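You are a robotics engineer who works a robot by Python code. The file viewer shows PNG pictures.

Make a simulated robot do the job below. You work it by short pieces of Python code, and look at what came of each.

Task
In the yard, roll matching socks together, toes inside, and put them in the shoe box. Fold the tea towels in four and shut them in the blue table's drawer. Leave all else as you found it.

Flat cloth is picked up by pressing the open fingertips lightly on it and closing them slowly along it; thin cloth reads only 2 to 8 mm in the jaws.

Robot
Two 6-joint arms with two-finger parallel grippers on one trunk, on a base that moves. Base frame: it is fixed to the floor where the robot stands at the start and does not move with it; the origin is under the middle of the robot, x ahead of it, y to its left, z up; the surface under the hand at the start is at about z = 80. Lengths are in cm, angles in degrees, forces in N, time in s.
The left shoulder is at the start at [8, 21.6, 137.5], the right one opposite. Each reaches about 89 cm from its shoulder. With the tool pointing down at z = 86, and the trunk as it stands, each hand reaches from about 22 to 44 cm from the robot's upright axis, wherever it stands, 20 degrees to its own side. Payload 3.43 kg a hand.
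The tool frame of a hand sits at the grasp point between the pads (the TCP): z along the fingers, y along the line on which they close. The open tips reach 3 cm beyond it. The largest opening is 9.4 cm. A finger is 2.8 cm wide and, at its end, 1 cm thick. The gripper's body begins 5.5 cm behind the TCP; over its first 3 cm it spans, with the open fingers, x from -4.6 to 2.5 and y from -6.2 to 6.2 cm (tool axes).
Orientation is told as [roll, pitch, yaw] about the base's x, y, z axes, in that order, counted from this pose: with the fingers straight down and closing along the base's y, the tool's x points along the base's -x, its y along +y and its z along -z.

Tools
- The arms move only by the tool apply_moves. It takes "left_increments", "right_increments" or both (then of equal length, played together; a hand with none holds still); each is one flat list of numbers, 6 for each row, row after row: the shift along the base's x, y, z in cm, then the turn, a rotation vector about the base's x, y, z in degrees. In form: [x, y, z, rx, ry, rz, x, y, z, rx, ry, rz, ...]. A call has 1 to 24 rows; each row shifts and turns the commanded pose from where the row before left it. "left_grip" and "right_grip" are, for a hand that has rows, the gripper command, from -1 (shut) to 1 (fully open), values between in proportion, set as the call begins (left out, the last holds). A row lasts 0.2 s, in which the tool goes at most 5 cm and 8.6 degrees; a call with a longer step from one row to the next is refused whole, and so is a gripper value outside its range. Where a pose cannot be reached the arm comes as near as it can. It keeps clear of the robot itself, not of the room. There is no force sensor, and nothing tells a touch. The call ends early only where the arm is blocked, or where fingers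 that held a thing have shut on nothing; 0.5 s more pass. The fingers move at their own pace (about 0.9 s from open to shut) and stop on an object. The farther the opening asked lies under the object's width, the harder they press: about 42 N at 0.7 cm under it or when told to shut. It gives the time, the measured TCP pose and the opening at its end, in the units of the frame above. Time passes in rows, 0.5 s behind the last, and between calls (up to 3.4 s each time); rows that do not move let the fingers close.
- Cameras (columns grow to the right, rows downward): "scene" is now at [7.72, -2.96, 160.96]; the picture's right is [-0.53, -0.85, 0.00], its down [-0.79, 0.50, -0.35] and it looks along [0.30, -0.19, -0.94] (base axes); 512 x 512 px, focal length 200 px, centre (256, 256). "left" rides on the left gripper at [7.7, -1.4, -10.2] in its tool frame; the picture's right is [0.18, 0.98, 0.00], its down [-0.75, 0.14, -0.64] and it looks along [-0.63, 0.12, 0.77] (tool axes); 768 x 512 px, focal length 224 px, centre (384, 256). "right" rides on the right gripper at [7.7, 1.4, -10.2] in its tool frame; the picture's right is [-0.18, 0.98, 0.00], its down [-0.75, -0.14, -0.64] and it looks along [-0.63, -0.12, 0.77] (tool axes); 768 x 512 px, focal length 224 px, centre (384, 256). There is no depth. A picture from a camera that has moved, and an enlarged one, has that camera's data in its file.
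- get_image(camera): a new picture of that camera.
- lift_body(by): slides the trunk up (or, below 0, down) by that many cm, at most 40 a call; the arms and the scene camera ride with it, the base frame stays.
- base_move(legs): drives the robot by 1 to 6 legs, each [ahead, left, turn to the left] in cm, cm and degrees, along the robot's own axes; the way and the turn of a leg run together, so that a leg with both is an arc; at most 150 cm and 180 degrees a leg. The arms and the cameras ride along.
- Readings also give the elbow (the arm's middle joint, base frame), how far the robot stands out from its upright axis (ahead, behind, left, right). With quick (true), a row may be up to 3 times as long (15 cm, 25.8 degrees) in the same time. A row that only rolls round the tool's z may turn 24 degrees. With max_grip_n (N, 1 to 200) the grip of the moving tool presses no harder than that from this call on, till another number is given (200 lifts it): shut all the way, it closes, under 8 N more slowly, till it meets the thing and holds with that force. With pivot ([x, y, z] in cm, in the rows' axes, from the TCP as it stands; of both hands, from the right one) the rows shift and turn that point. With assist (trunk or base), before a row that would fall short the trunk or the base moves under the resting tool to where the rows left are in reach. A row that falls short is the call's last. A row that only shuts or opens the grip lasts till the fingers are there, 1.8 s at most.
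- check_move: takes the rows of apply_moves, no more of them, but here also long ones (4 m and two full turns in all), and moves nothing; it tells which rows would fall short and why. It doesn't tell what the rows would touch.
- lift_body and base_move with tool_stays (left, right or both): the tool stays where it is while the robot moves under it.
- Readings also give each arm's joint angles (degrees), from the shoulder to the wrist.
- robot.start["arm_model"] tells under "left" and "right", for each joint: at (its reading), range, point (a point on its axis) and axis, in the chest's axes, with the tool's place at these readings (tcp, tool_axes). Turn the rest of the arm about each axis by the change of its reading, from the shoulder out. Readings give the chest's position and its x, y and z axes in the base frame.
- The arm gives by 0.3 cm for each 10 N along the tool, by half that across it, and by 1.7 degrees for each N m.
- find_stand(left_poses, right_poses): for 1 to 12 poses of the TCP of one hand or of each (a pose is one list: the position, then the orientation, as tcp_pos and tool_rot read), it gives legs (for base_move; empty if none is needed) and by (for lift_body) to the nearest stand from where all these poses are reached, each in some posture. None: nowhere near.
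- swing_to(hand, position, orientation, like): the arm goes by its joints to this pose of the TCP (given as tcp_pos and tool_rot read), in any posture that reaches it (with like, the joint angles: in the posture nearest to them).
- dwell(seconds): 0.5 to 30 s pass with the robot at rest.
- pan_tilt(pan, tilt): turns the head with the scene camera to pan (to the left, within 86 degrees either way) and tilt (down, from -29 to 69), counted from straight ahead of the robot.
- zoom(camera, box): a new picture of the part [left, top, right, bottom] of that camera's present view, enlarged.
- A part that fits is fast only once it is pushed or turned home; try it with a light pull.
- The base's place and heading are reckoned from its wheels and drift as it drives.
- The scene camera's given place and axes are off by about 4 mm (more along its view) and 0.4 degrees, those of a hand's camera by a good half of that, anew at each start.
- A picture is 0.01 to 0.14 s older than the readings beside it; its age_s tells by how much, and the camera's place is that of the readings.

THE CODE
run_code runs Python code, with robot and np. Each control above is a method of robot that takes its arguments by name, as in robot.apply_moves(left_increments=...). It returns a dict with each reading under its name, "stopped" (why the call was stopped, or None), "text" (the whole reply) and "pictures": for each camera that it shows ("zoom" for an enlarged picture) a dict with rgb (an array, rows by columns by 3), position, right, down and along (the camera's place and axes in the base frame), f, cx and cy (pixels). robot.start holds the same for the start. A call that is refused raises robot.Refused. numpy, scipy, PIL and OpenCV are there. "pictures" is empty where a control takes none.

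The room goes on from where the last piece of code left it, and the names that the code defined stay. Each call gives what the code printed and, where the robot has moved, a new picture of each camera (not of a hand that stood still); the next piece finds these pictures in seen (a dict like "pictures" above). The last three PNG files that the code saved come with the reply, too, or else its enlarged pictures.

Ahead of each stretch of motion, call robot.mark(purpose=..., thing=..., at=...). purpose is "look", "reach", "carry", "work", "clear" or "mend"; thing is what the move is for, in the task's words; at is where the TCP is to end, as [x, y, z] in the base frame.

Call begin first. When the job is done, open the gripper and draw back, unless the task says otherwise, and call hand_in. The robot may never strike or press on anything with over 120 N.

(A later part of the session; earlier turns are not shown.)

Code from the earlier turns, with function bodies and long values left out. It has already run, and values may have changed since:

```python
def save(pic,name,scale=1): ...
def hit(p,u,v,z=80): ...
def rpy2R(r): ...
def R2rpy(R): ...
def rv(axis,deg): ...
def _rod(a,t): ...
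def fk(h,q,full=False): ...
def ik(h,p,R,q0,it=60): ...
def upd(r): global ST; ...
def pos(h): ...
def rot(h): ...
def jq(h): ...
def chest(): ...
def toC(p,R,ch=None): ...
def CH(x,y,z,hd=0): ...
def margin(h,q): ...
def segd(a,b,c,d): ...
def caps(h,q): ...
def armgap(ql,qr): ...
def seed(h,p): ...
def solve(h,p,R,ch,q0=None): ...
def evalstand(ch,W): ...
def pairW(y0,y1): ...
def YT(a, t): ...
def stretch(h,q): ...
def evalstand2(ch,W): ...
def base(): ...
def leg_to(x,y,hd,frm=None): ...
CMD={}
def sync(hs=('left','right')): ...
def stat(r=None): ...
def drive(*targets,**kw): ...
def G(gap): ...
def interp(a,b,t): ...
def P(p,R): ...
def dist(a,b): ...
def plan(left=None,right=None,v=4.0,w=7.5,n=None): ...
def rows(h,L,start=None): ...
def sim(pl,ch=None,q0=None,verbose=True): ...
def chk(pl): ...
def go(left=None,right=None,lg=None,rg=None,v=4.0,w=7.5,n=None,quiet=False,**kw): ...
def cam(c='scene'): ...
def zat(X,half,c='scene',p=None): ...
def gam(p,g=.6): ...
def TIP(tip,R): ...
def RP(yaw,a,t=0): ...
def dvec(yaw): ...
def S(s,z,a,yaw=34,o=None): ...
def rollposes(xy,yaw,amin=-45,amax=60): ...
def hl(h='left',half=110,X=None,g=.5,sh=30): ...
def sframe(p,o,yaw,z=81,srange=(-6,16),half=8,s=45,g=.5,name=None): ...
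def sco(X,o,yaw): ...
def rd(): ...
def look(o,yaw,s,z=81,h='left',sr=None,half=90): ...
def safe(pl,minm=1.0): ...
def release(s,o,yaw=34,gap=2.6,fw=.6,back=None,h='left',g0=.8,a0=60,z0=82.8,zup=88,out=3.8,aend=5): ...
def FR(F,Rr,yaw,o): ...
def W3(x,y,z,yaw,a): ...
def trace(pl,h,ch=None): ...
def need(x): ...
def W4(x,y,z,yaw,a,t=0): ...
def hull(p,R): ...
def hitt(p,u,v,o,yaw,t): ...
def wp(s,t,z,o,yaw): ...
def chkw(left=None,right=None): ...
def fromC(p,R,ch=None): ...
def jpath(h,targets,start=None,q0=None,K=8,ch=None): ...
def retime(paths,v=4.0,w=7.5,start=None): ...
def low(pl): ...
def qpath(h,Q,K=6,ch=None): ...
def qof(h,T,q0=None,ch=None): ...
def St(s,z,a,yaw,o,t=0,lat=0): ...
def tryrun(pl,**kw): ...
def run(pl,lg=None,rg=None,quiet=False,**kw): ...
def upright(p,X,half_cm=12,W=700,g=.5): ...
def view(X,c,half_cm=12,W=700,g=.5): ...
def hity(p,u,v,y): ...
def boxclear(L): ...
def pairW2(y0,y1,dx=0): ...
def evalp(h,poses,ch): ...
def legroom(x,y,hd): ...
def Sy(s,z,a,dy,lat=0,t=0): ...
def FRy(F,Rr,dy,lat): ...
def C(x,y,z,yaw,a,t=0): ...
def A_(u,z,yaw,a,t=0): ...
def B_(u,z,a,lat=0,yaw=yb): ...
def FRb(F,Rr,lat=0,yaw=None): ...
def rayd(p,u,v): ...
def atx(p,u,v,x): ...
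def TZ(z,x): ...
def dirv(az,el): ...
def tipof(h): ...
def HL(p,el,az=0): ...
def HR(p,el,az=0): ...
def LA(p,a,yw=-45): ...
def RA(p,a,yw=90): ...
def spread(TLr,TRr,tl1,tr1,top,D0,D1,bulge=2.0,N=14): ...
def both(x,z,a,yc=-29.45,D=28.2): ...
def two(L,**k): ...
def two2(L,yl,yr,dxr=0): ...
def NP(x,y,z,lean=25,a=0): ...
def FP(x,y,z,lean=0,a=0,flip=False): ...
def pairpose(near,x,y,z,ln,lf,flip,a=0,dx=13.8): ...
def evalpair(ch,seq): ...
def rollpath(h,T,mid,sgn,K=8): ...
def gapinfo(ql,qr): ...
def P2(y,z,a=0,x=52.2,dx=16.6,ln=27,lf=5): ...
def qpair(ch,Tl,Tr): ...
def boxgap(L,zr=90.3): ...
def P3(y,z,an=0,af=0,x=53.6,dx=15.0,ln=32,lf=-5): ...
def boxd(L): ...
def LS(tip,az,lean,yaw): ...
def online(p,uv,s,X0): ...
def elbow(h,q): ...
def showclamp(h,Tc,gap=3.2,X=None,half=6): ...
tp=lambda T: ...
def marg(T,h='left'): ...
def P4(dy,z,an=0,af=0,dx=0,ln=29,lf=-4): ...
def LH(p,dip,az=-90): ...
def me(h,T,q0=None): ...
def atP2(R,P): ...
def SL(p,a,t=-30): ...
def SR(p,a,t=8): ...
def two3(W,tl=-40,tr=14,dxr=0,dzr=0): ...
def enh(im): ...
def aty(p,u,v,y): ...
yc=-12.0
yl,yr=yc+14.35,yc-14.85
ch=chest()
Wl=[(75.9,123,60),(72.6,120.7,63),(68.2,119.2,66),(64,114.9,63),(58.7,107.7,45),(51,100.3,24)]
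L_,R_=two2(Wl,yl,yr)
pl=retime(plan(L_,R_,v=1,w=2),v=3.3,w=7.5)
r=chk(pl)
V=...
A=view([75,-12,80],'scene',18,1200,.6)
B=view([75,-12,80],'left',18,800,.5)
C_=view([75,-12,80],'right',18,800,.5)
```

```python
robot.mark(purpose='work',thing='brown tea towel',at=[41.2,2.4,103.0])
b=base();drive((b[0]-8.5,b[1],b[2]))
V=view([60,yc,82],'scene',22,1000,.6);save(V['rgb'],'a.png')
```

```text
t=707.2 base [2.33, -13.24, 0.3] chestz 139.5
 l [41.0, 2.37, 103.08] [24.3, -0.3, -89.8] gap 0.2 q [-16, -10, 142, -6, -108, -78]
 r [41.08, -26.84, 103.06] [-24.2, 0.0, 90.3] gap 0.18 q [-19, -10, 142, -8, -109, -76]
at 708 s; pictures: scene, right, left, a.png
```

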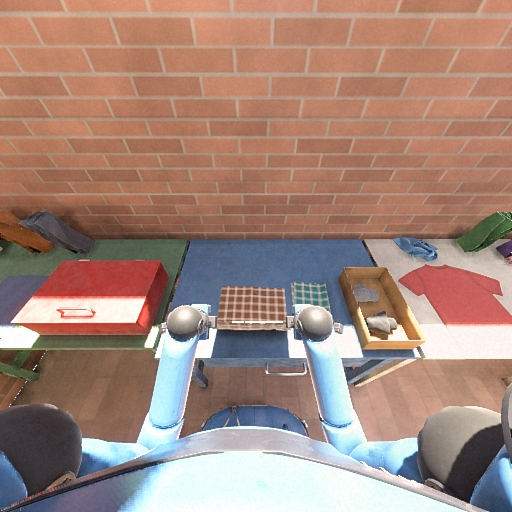

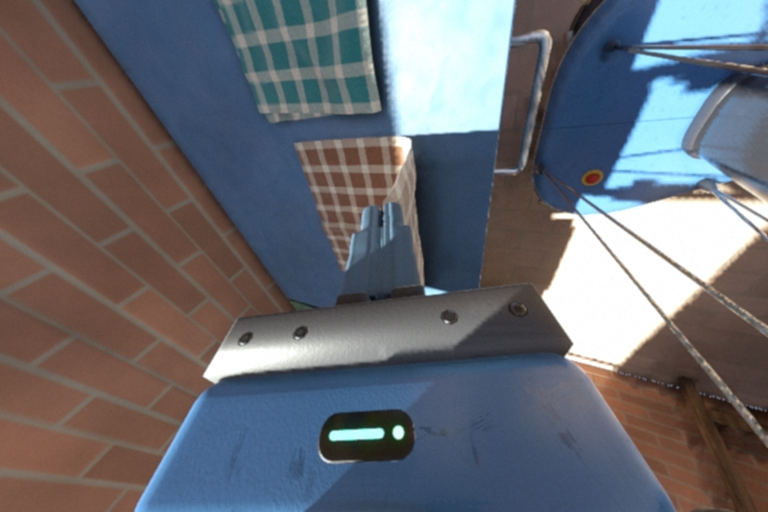

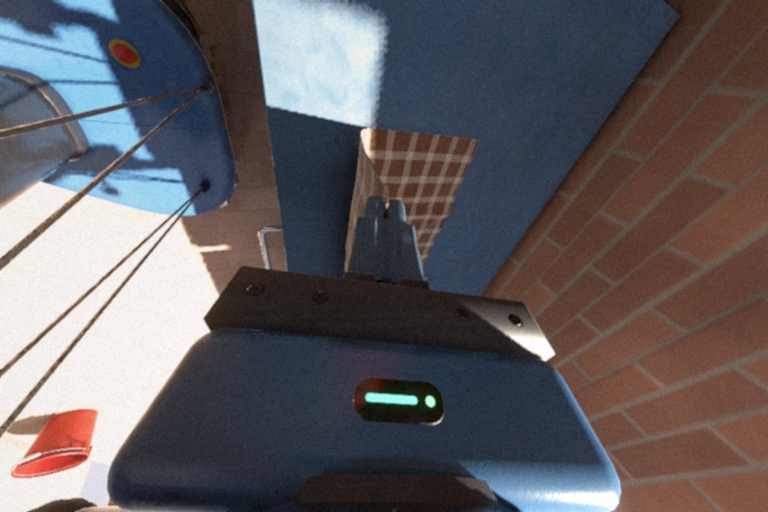

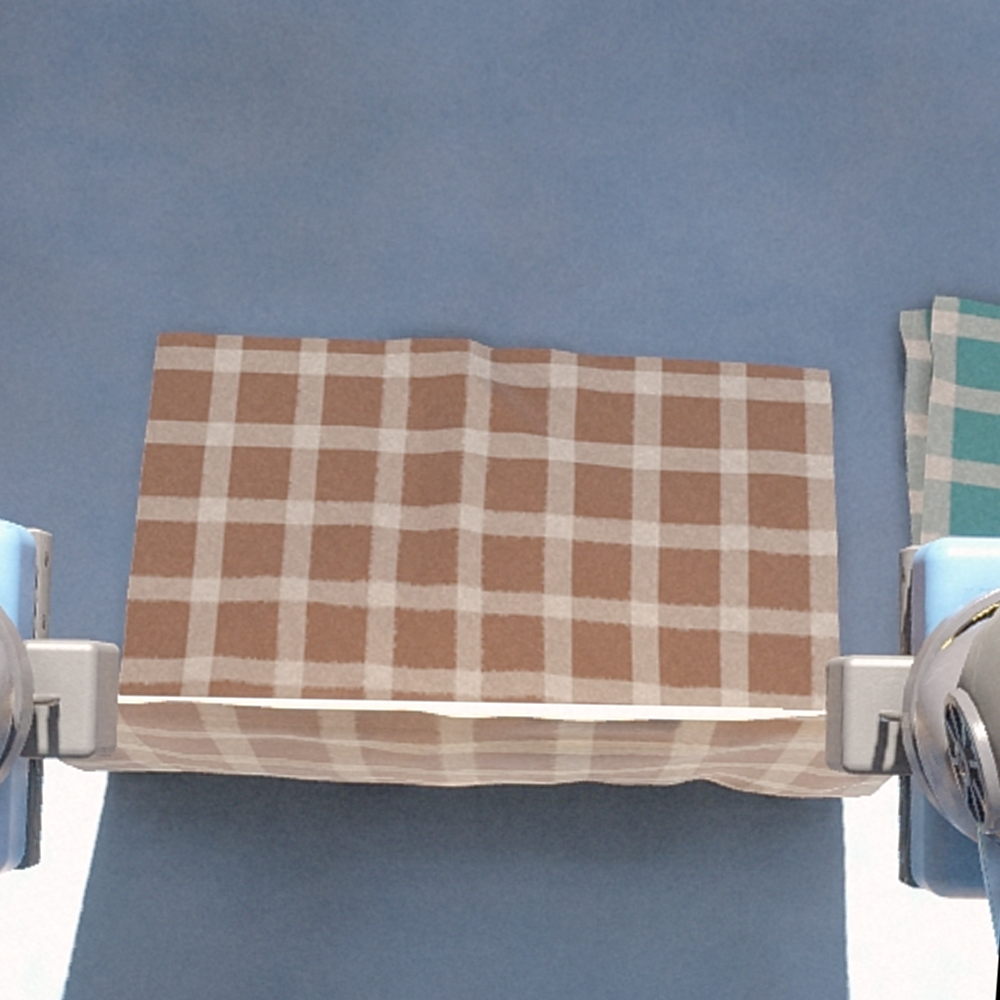

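```python
print('scene',hit(V,159,333,80.2).round(2),hit(V,829,369,80.2).round(2))
A=view([69,4,80],'left',6,700,.6);B=view([68,-27,80],'right',6,700,.6);save(np.hstack([A['rgb'],B['rgb']]),'a.png')
print(hit(seen['left'],476,139,80.2).round(2),hit(seen['right'],295,143,80.2).round(2),tipof('left'),tipof('right'))
```

```text
scene [69.63  4.22 80.2 ] [ 68.29 -27.13  80.2 ]
[68.55  3.88 80.2 ] [ 68.31 -27.65  80.2 ] [ 42.23458553   2.35999322 100.34582765] [ 42.30975224 -26.83356097 100.32363965]
at 708 s; pictures: a.png
```

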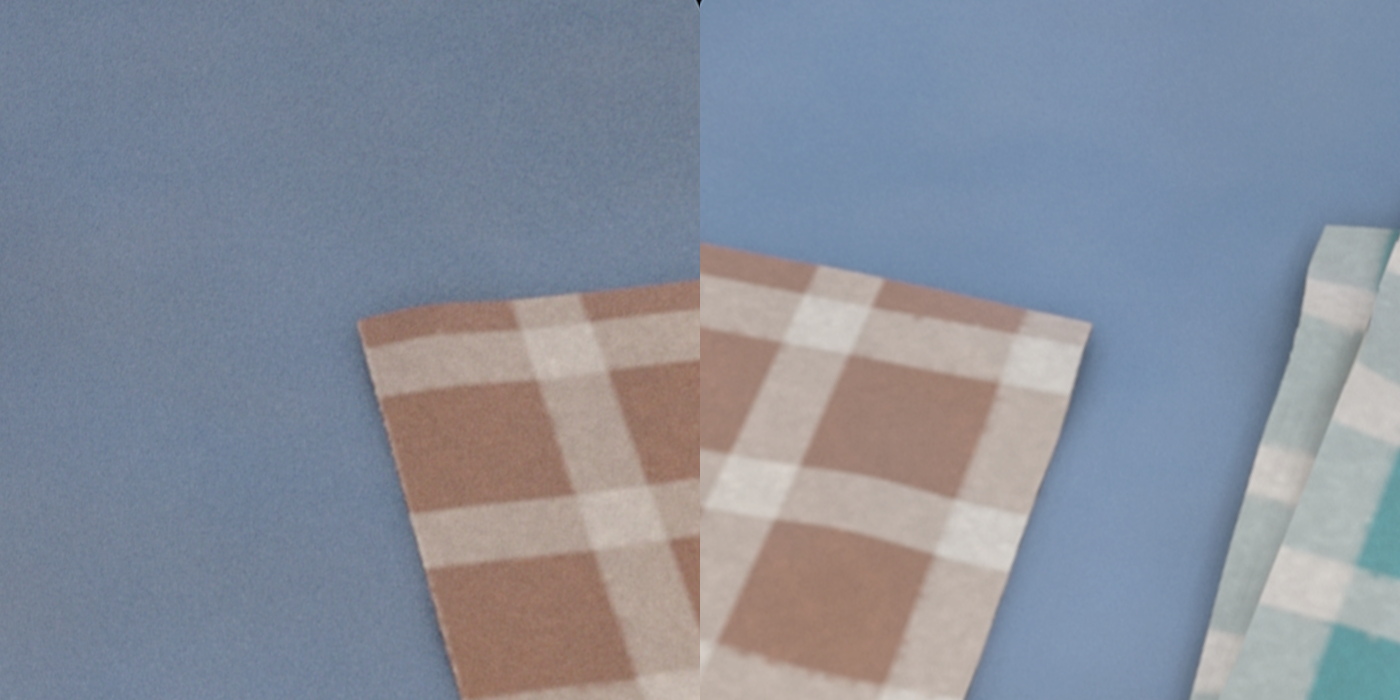

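```python
xh=69.0;dxr=-.6;yl,yr=2.45,-26.8
robot.mark(purpose='work',thing='brown tea towel',at=[xh-2,yl,84.3])
b=base();drive((b[0]+5.0,b[1],b[2]));ch=chest()
L_,R_=two2([(xh-17.7,95.8,16),(xh-10.2,88.6,0),(xh-4.3,83.7,-17),(xh-2.6,82.3,-20),(xh-2.0,81.6,-22)],yl,yr,dxr)
pl=retime(plan(L_,R_,v=.5,w=1),v=3,w=7);sim(pl);r=chk(pl)
if 'every row' in r['text']:
    run(pl)
    V=view([58,yc,80],'scene',20,1000,.6);save(V['rgb'],'a.png')
    A=view([68,3,80.5],'left',5,800,.5);B=view([67.5,-27,80.5],'right',5,800,.5);save(np.hstack([A['rgb'],B['rgb']]),'b.png')
```

```text
t=709.6 base [7.32, -12.87, 0.3] chestz 139.5
 l [46.33, 2.34, 102.97] [24.1, -0.3, -89.8] gap 0.2 q [-16, -10, 142, -6, -108, -78]
 r [46.41, -26.86, 102.97] [-24.0, 0.0, 90.3] gap 0.18 q [-19, -10, 142, -8, -109, -76]
sim rows 10 {'left': 'err 2.0 margin 5 step 31 q [ -6  54  11   2 -86 -85]', 'right': 'err 1.8 margin 5 step 27 q [ -7  51  17   3 -89 -83]'} armgap 19.2
check: left hand would fall short: row 10 (row 10: the arm is stretched; short by 1.4 cm and 2.0 degrees; the last pose is in reach with the trunk moved by -5.0 cm; with assist the robot looks for a place from which the rows are in reach)
right hand would fall short: row 10 (row 10: the arm is stretched; short by 1.2 cm and 1.0 degrees; the last pose is in reach with the trunk moved by -5.0 cm; with assist the robot looks for a place from which the rows are in reach)
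at 710 s; pictures: scene, right, left
```

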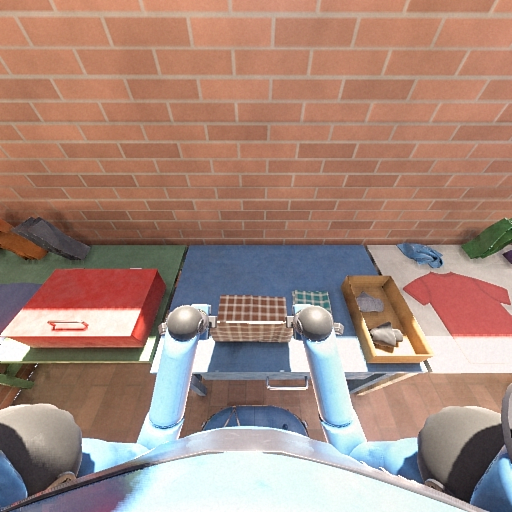

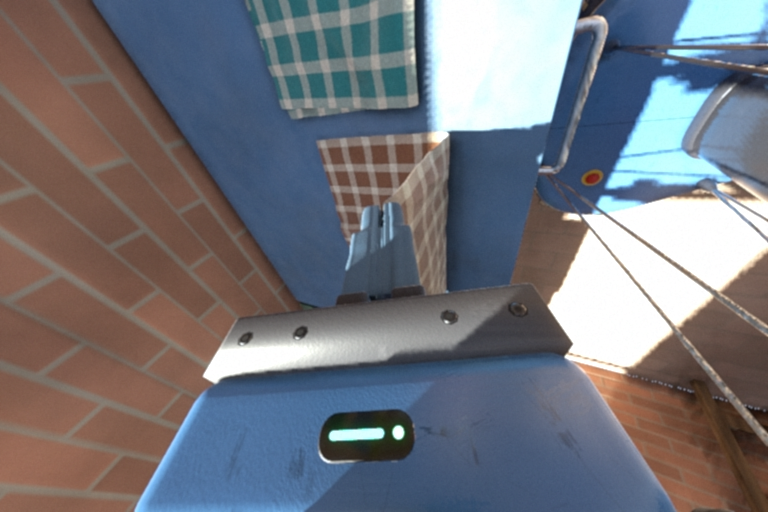

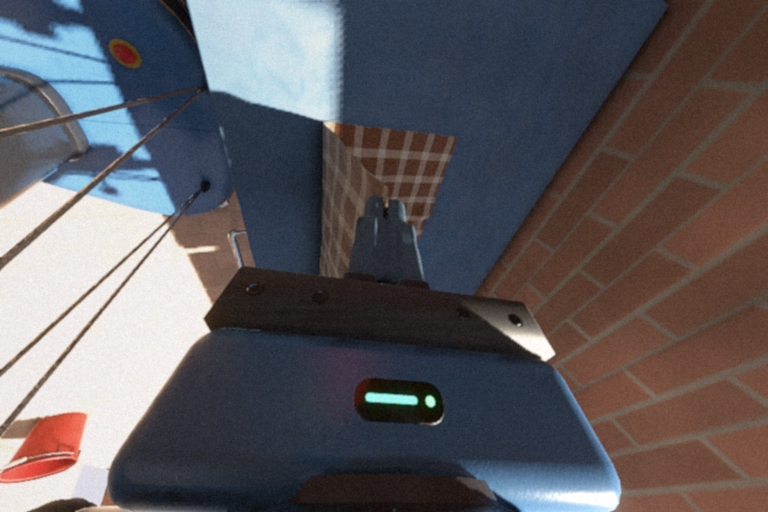

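```python
b=base();drive((b[0]+4.2,b[1],b[2]));ch=chest()
L_,R_=two2([(xh-15.5,94.5,13),(xh-10.2,88.6,0),(xh-4.3,83.7,-17),(xh-2.6,82.3,-20),(xh-2.0,81.6,-22)],yl,yr,dxr)
pl=retime(plan(L_,R_,v=.5,w=1),v=3,w=7);sim(pl);r=chk(pl)
if 'every row' in r['text']:
    run(pl)
    V=view([58,yc,80],'scene',20,1000,.6);save(V['rgb'],'a.png')
    A=view([68,3,80.5],'left',5,800,.5);B=view([67.5,-27,80.5],'right',5,800,.5);save(np.hstack([A['rgb'],B['rgb']]),'b.png')
```

```text
t=712.0 base [11.67, -13.32, -0.0] chestz 139.5
 l [50.66, 2.31, 102.95] [24.1, -0.2, -89.8] gap 0.2 q [-16, -10, 142, -6, -108, -78]
 r [50.73, -26.83, 102.94] [-24.0, 0.0, 90.3] gap 0.18 q [-19, -10, 142, -8, -109, -76]
sim rows 9 {'left': 'err 0.0 margin 3 step 24 q [ -6  40  37   2 -99 -84]', 'right': 'err 0.0 margin 3 step 22 q [  -8   39   40    3 -100  -82]'} armgap 19.2
check: every row is in reach
t=715.3 base [11.62, -13.32, -0.0] chestz 139.5
 l [67.95, 2.41, 84.46] [-21.6, -0.1, -89.8] gap 0.2 q [-6, 39, 38, 2, -99, -84]
 r [67.32, -26.82, 84.48] [21.9, -0.2, 89.8] gap 0.18 q [-8, 38, 40, 3, -100, -82]
at 716 s; pictures: scene, right, left, a.png, b.png
```

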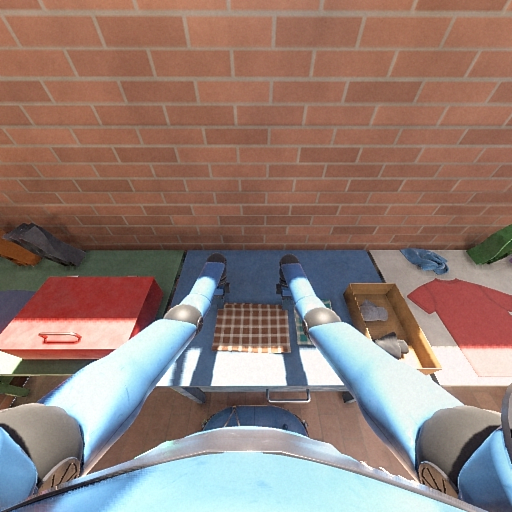

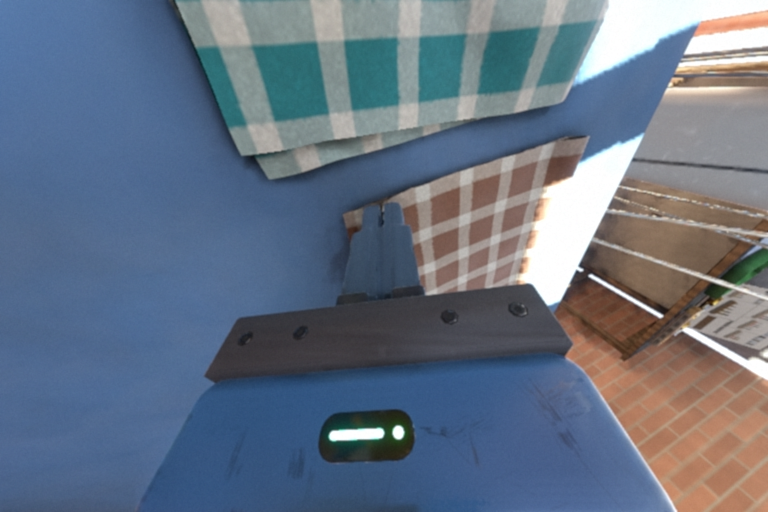

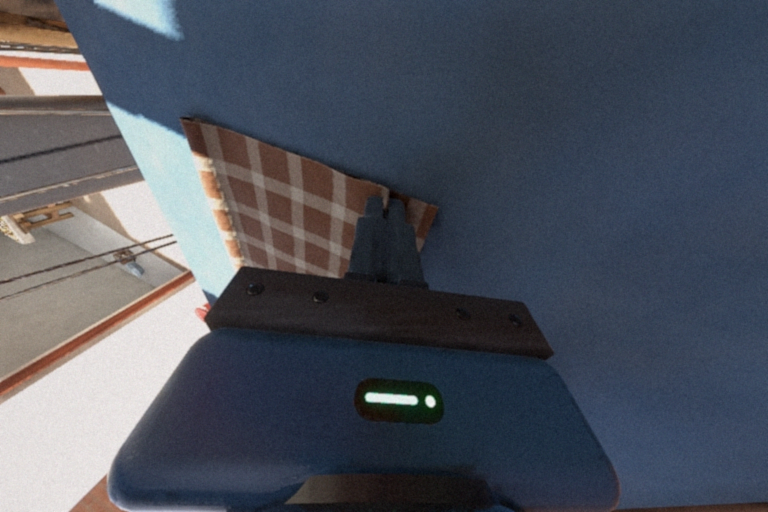

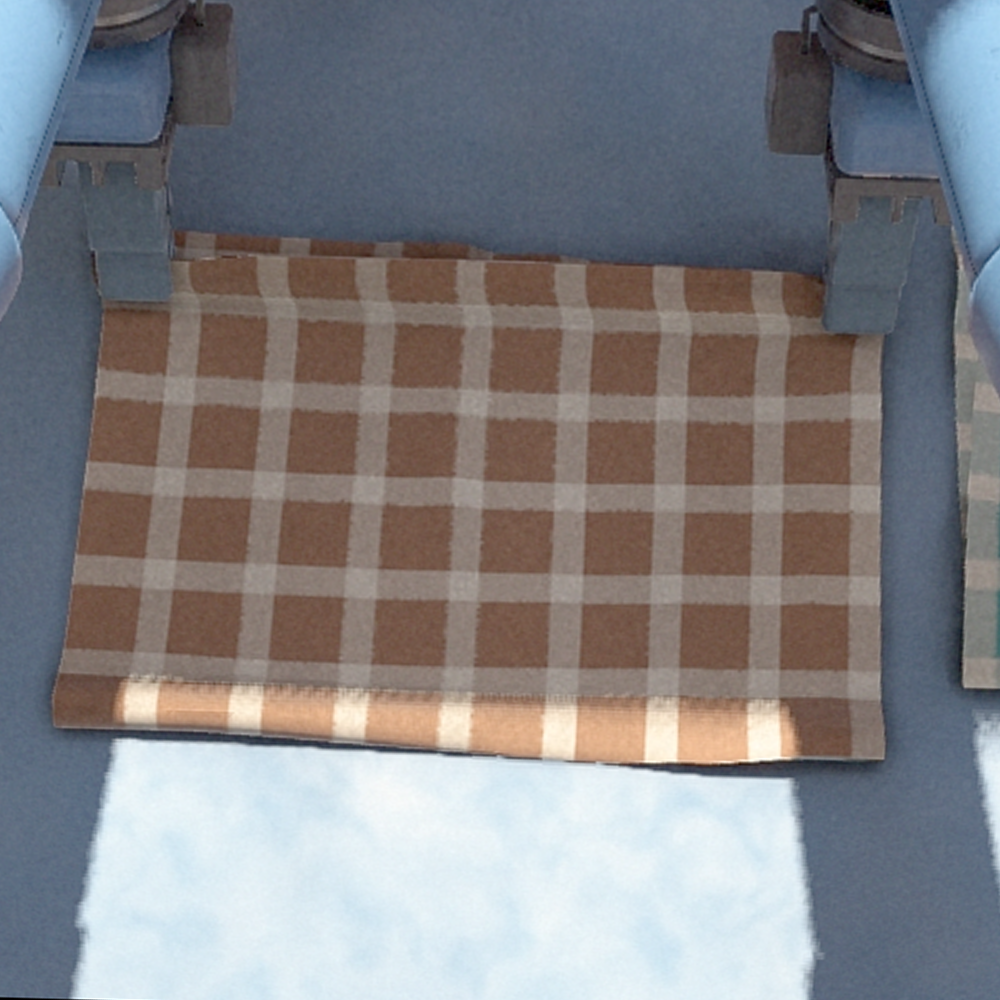

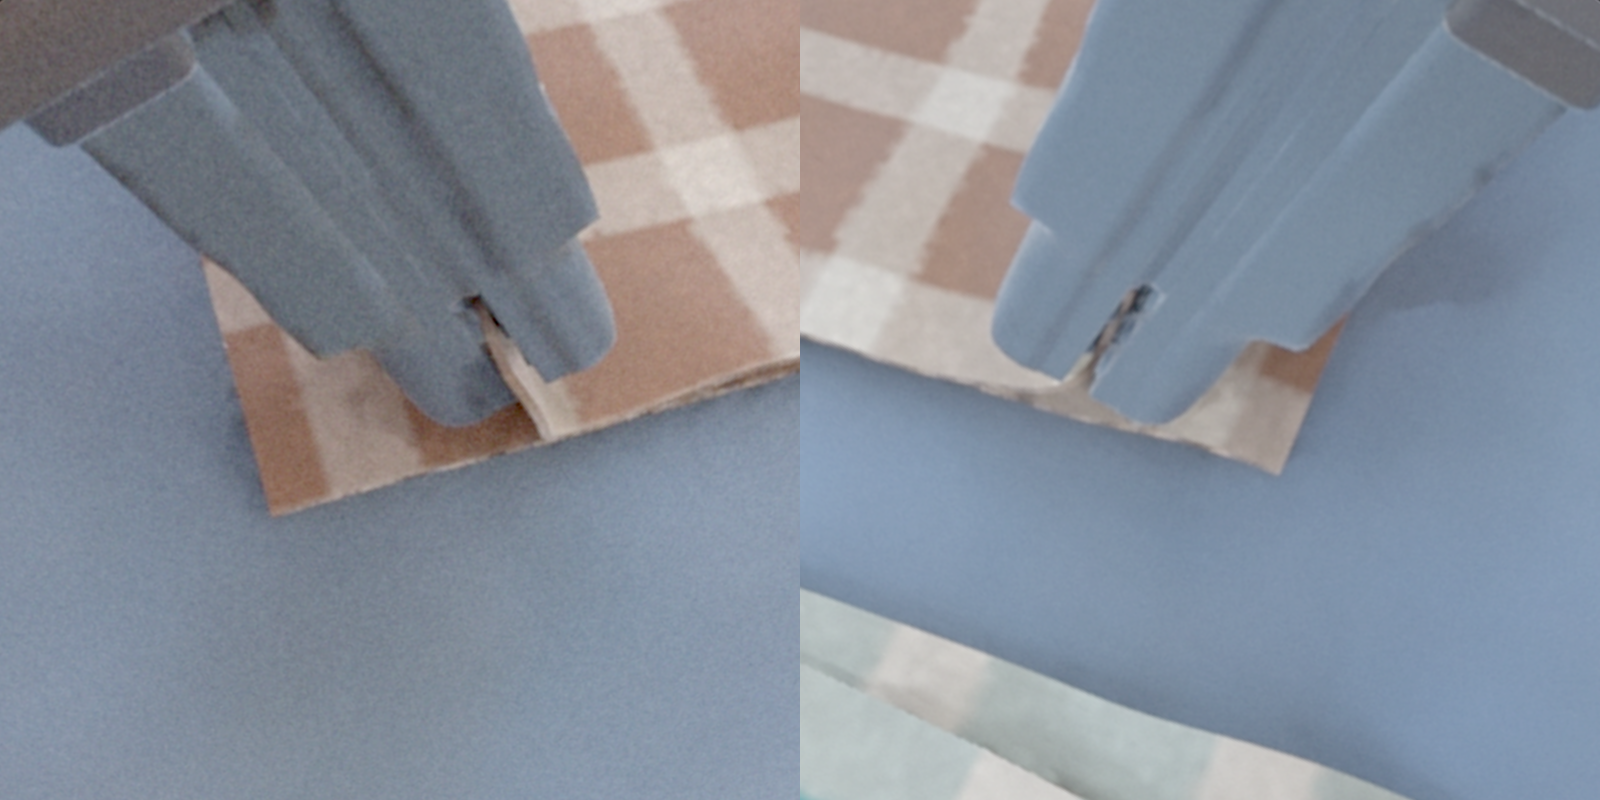

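```python
print([hit(V,*uv,80.6).round(1) for uv in((55,725),(470,752),(884,758))],hit(V,470,246,80.3).round(1))
xn,yn,xf,yf=50.0,-11.2,65.0,-11.2
robot.mark(purpose='clear',thing='brown tea towel',at=[xh+1,yl,88.5])
go(left=[CMD['left']],right=[CMD['right']],lg=1.4,rg=1.4,n=[2],quiet=True)
L_,R_=two2([(xh+.6,81.9,-13),(xh+1,85.5,-3)],yl,yr,dxr)
pl1=plan(L_,R_,v=1.5,w=5)
vr=TIP([xn+7,yn-9,87],YT(42,17));vl=TIP([xf+1.5,yf+6.8,86],YT(-138,2));hl,hr=P4(0,83.2)
sv=dict(CMD);CMD.update(left=pl1['left'][-1],right=pl1['right'][-1]);pl2=retime(plan([vl,hl],[vr,hr],v=1,w=2),v=4,w=8.2);CMD.update(sv)
sim({h:pl1[h]+pl2[h] for h in pl1});r=chk({h:pl1[h]+pl2[h] for h in pl1})
run(pl1)
V=view([58,yc,80],'scene',20,1000,.6);save(V['rgb'],'a.png')
```

```text
[array([48. ,  4.7, 80.6]), array([ 47.4, -11.2,  80.6]), array([ 47.6, -26.9,  80.6])] [ 69.3 -10.4  80.3]
sim rows 17 {'left': 'err 0.0 margin 14 step 9 q [ -24   20   76   -2  -93 -156]', 'right': 'err 0.0 margin 14 step 15 q [-51  -9 108 -22 -80  51]'} armgap 0.8
check: every row is in reach
t=718.1 base [11.62, -13.32, -0.0] chestz 139.5
 l [70.0, 2.48, 88.57] [-3.1, -0.2, -89.8] gap 1.39 q [-7, 27, 70, 1, -100, -83]
 r [69.34, -26.81, 88.55] [3.0, 0.1, 89.8] gap 1.39 q [-9, 26, 71, 0, -100, -81]
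at 718 s; pictures: scene, right, left, a.png
```

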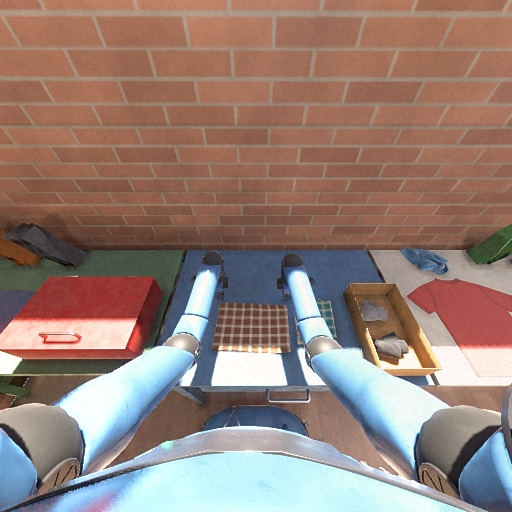

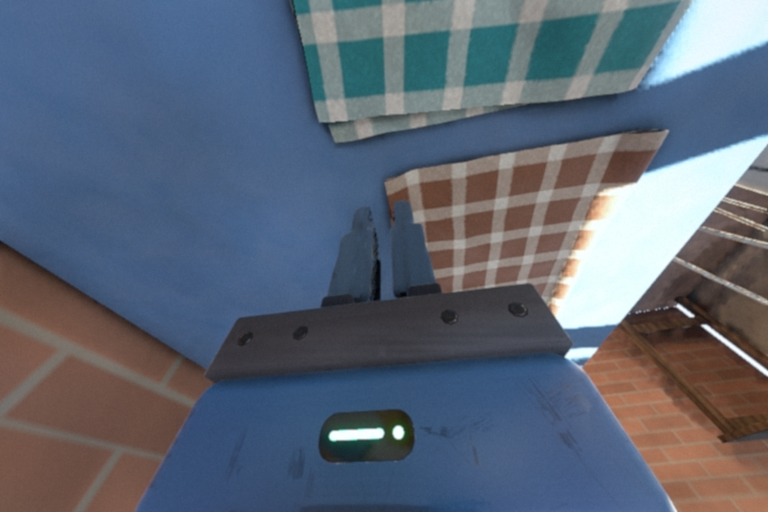

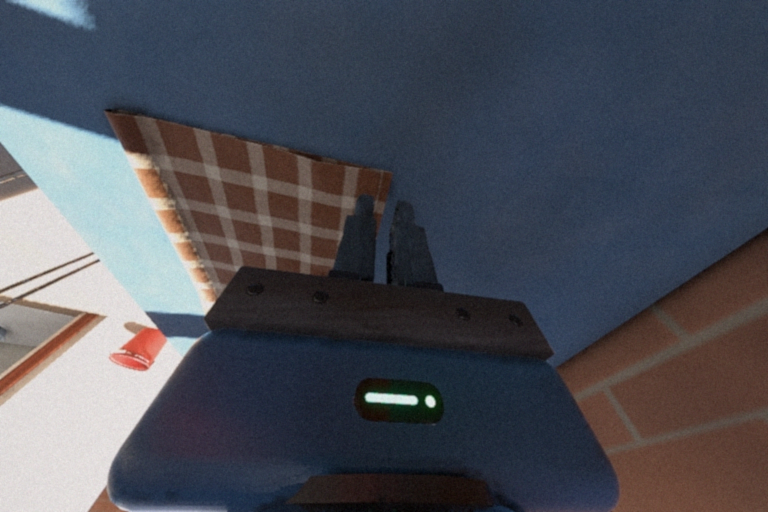

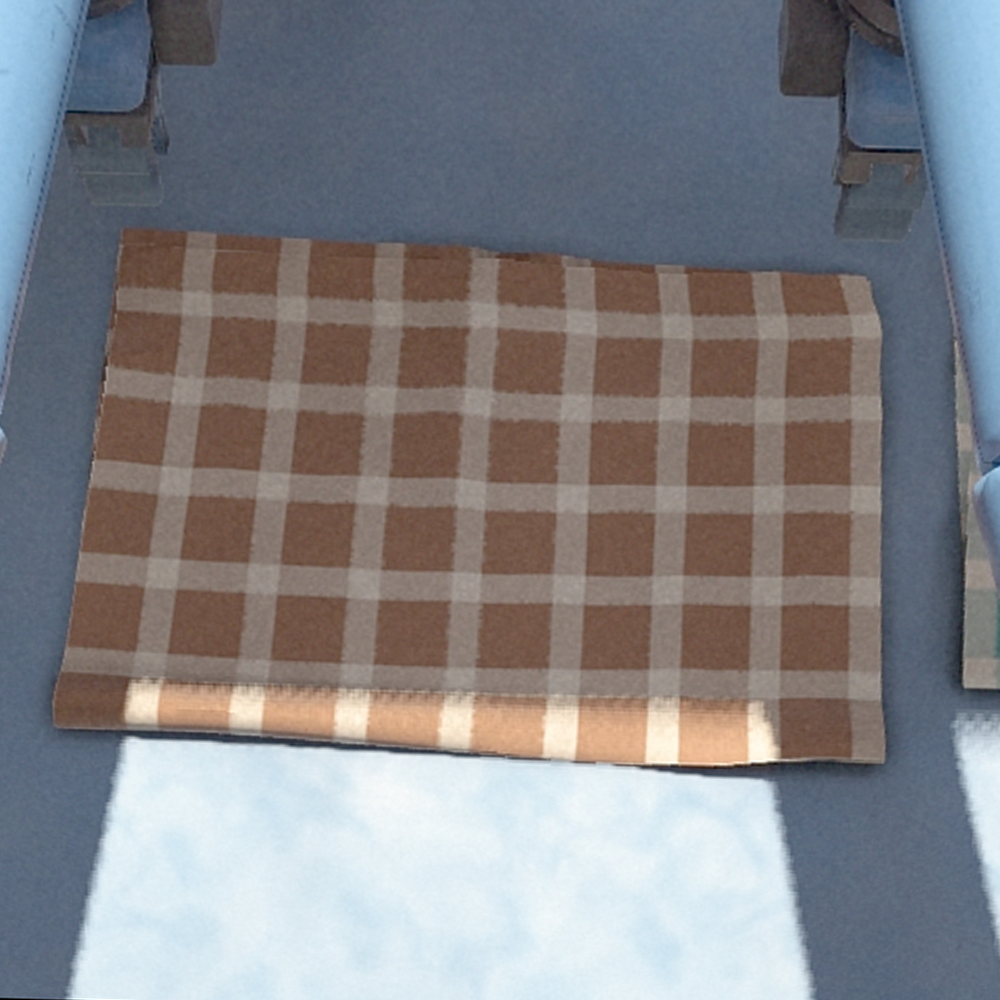

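```python
print([hit(V,*uv,80.3).round(1) for uv in((122,229),(490,251),(866,277))],[hit(V,*uv,80.6).round(1) for uv in((55,725),(470,752),(884,760))])
xn,yn,xf,yf=50.2,-11.1,65.7,-11.3
vr=TIP([xn+7,yn-9,87],YT(42,17));vl=TIP([xf+1.5,yf+6.8,86],YT(-138,2));hl,hr=P4(0,82.6)
pl2=retime(plan([vl,hl],[vr,hr],v=1,w=2),v=4,w=8.2);sim(pl2);r=chk(pl2)
if 'every row' in r['text']:
    robot.mark(purpose='reach',thing='brown tea towel',at=[float(x) for x in hl[0]])
    run(pl2,lg=4.7,rg=4.7)
    A=view([67,-11.5,80.5],'left',7,800,.5);B=view([49,-11.5,80.5],'right',7,800,.5);save(np.hstack([A['rgb'],B['rgb']]),'b.png')
```

```text
[array([69.7,  4.2, 80.3]), array([ 69.1, -11.3,  80.3]), array([ 68.3, -26.9,  80.3])] [array([48. ,  4.7, 80.6]), array([ 47.4, -11.2,  80.6]), array([ 47.5, -26.9,  80.6])]
sim rows 12 {'left': 'err 0.0 margin 14 step 6 q [ -24   21   73   -2  -91 -156]', 'right': 'err 0.0 margin 14 step 15 q [-51  -9 106 -22 -79  51]'} armgap 0.9
check: every row is in reach
t=720.9 base [11.62, -13.32, -0.0] chestz 139.5
 l [65.38, -11.33, 85.71] [-0.2, 3.8, 179.7] gap 4.69 q [-24, 21, 74, -2, -92, -156]
 r [48.52, -11.07, 85.96] [0.0, -29.2, -0.2] gap 4.69 q [-51, -9, 107, -23, -80, 52]
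at 721 s; pictures: scene, right, left, b.png
```

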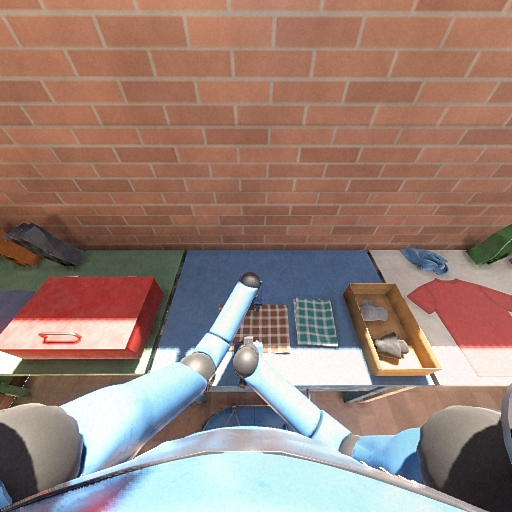

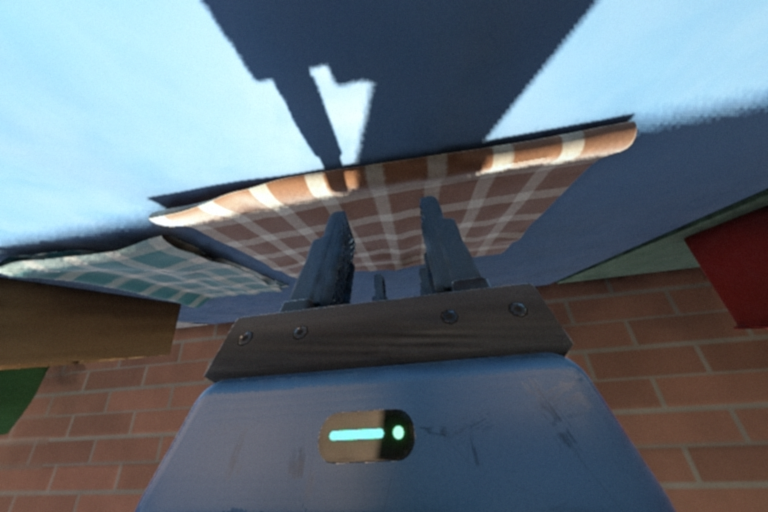

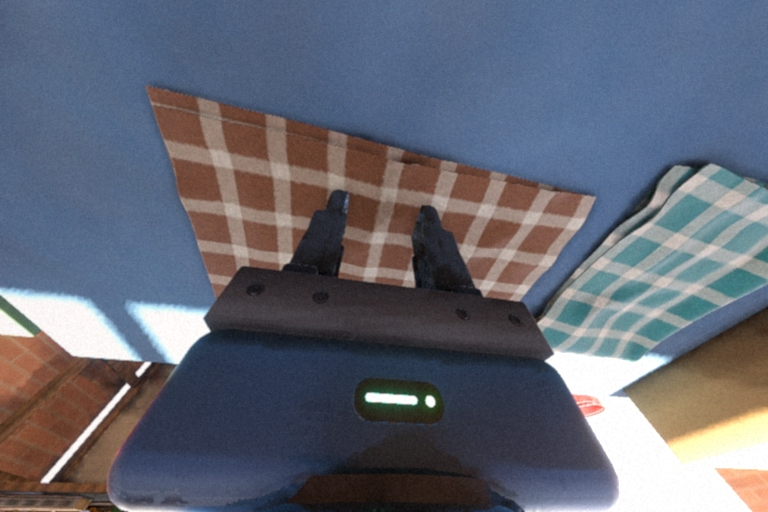

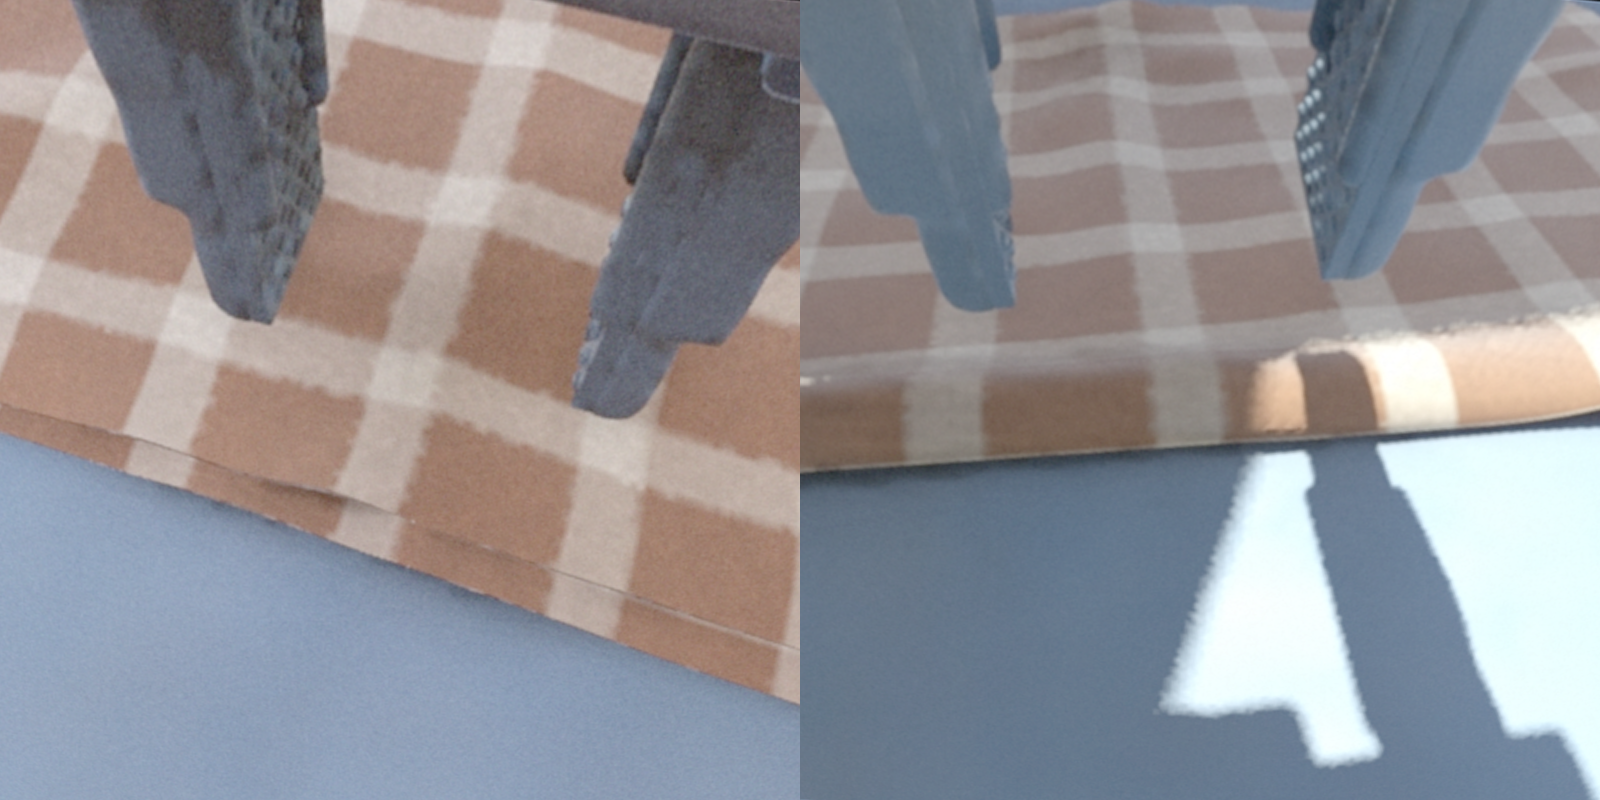

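```python
sl,sr=seen['left'],seen['right']
a,b=hit(sl,147,86,80.2),hit(sl,595,196,80.2);print(a.round(1),b.round(1),((a+b)/2).round(2))
print('stripe far',hit(A,368,545,80.4).round(2),hit(A,403,378,80.5).round(2),'top hem',hit(A,378,505,80.5).round(2))
print('stripe near',hit(B,390,435,80.5).round(2),hit(B,375,345,81.2).round(2),hit(B,355,230,80.5).round(2))
print(hit(sr,637,130,80.8).round(1),hit(sr,150,217,80.8).round(1))
```

```text
[70.3  3.2 80.2] [ 69.1 -26.9  80.2] [ 69.72 -11.83  80.2 ]
stripe far [ 69.59 -11.32  80.4 ] [ 66.59 -11.56  80.5 ] top hem [ 68.91 -11.34  80.5 ]
stripe near [ 48.14 -11.19  80.5 ] [ 49.73 -11.17  81.2 ] [ 54.87 -11.42  80.5 ]
[48.9  4.3 80.8] [ 48.4 -28.4  80.8]
at 721 s; pictures: none, as the robot has not moved
```

```python
xn,yn,xf,yf=50.4,-11.35,65.9,-11.5
Lp=P4(0,79.75)[0];Rp=P4(0,79.65)[1]
robot.mark(purpose='reach',thing='brown tea towel',at=[float(x) for x in Lp[0]])
go(left=[P4(0,80.8)[0],Lp],right=[P4(0,80.8)[1],Rp],n=[1,2])
for g in(3.2,1.6):
    go(left=[Lp],right=[Rp],lg=g,rg=g,n=[1],quiet=True)
A=view([67,-11.5,81],'left',5,800,.5);B=view([49,-11.5,81],'right',5,800,.5);save(np.hstack([A['rgb'],B['rgb']]),'b.png');stat()
```

```text
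t=721.9 base [11.62, -13.32, -0.0] chestz 139.6
 l [65.61, -11.53, 83.31] [-0.1, 4.0, 179.9] gap 4.69 q [-24, 22, 68, -2, -86, -156]
 r [48.79, -11.36, 83.45] [0.1, -29.6, -0.1] gap 4.69 q [-50, -9, 102, -23, -75, 53]
t=724.0 base [11.62, -13.32, -0.0] chestz 139.5
 l [65.6, -11.56, 83.32] [0.1, 4.1, 179.9] gap 1.47 q [-24, 22, 68, -2, -86, -156]
 r [48.75, -11.27, 83.45] [-0.1, -29.5, 0.1] gap 1.52 q [-51, -9, 102, -23, -75, 53]
at 724 s; pictures: scene, right, left, b.png
```

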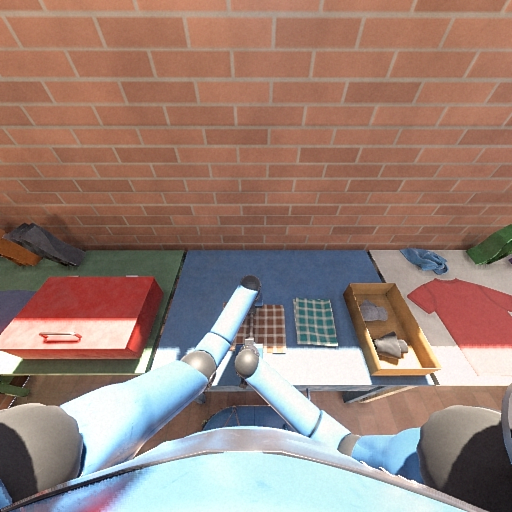

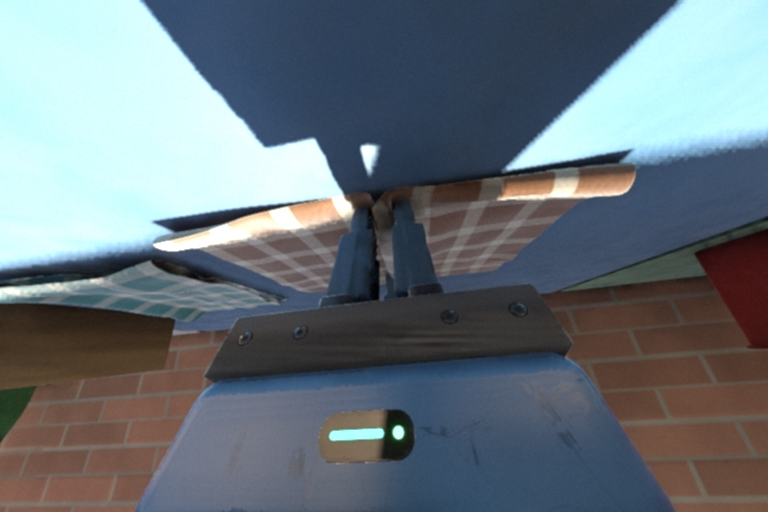

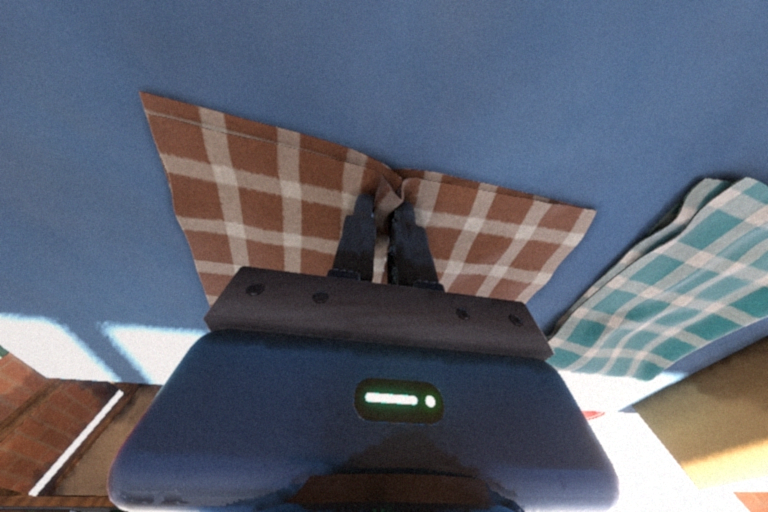

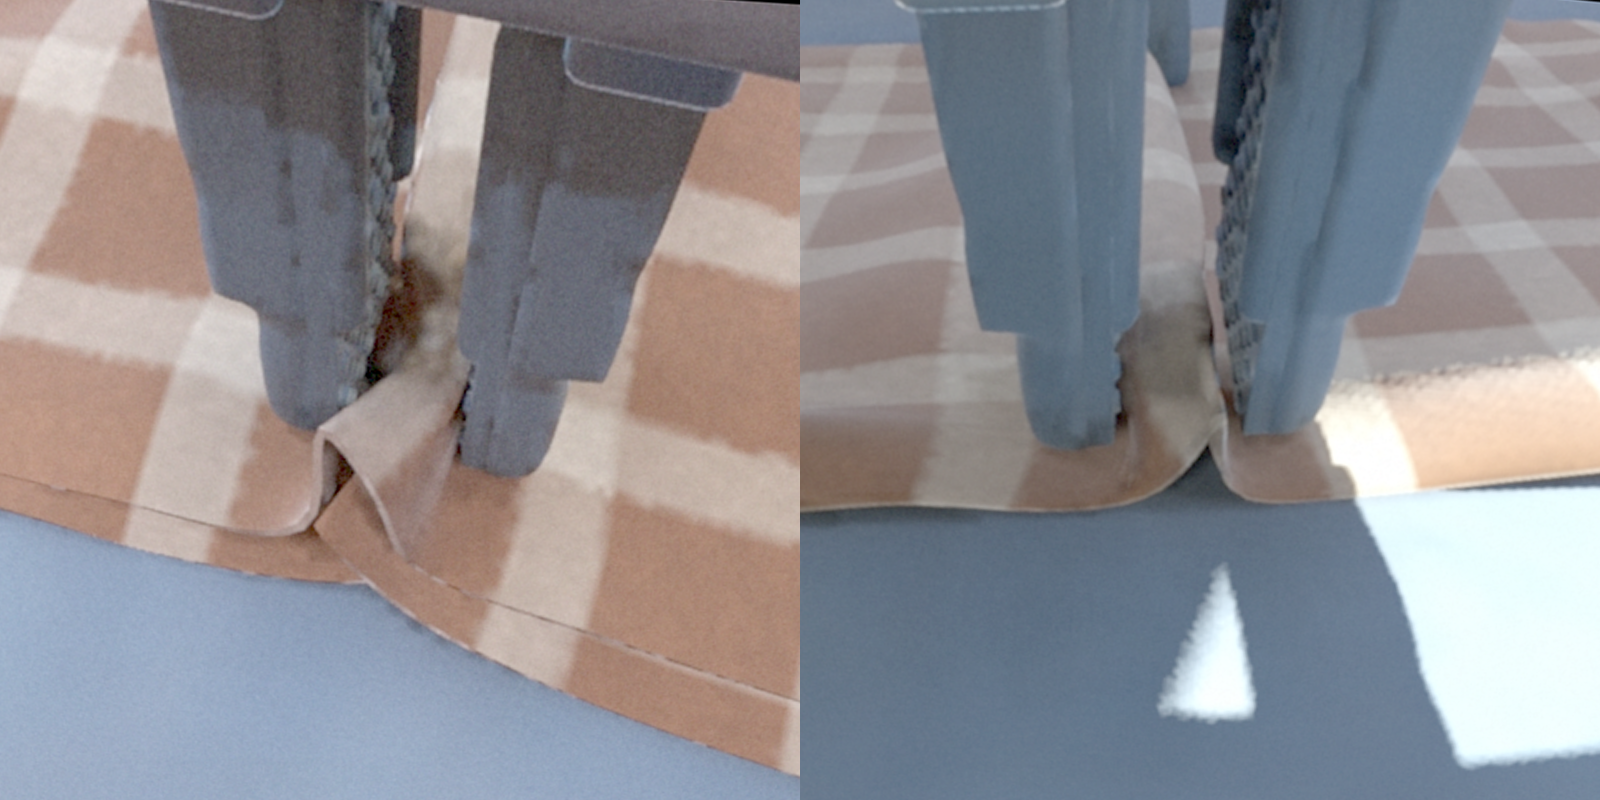

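```python
A=view([68.3,-11.5,81],'left',2.6,1000,.6);save(enh(A['rgb']),'a.png');print(A['position'])
```

```text
[ 72.61 -10.08  93.93]
at 724 s; pictures: a.png
```

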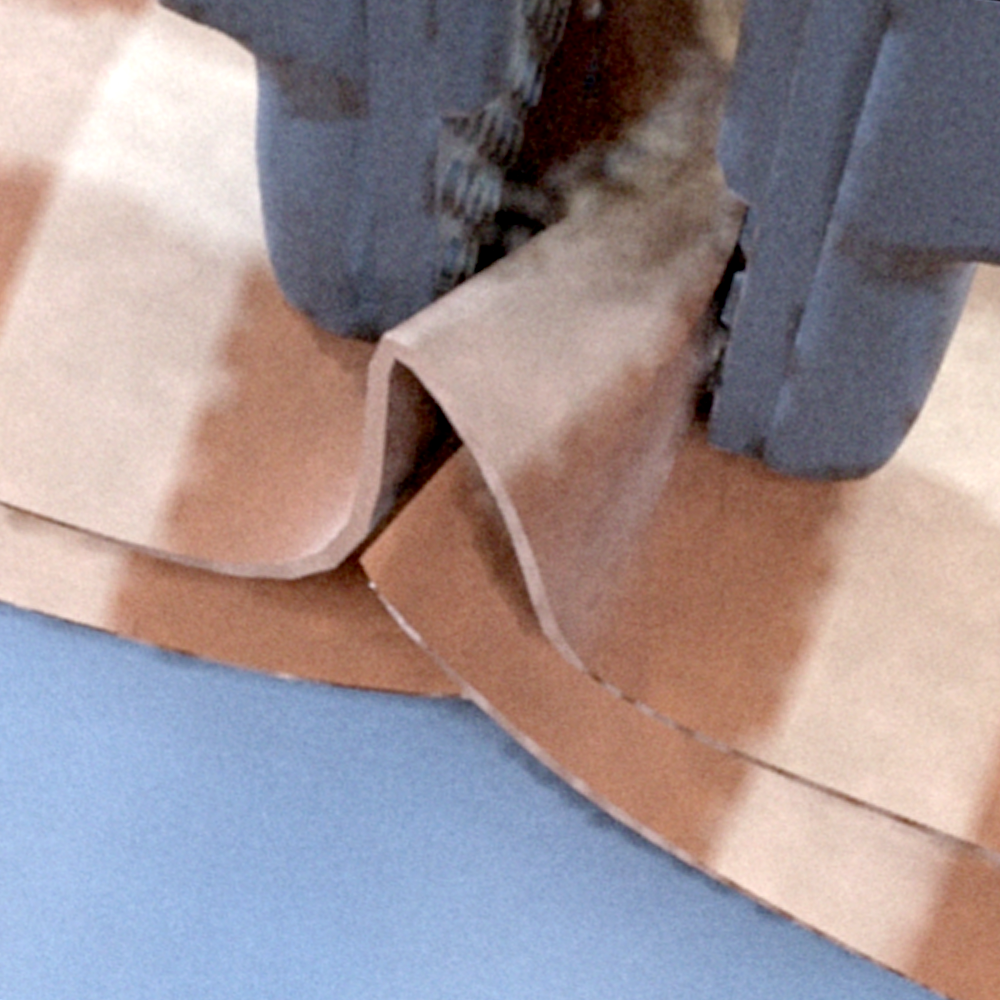

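```python
go(left=[Lp],right=[Rp],lg=0,rg=0,n=[2])
A=view([68,-11.5,81],'left',3.2,800,.6);B=view([49,-11.5,81],'right',3.2,800,.5);save(np.hstack([enh(A['rgb']),enh(B['rgb'])]),'b.png')
```

```text
t=725.8 base [11.62, -13.32, -0.0] chestz 139.5
 l [65.6, -11.61, 83.41] [0.4, 4.0, 179.9] gap 0.37 q [-24, 22, 68, -1, -86, -156]
 r [48.76, -11.36, 83.45] [0.3, -29.4, -0.1] gap 0.86 q [-50, -9, 102, -23, -75, 53]
at 726 s; pictures: scene, right, left, b.png
```

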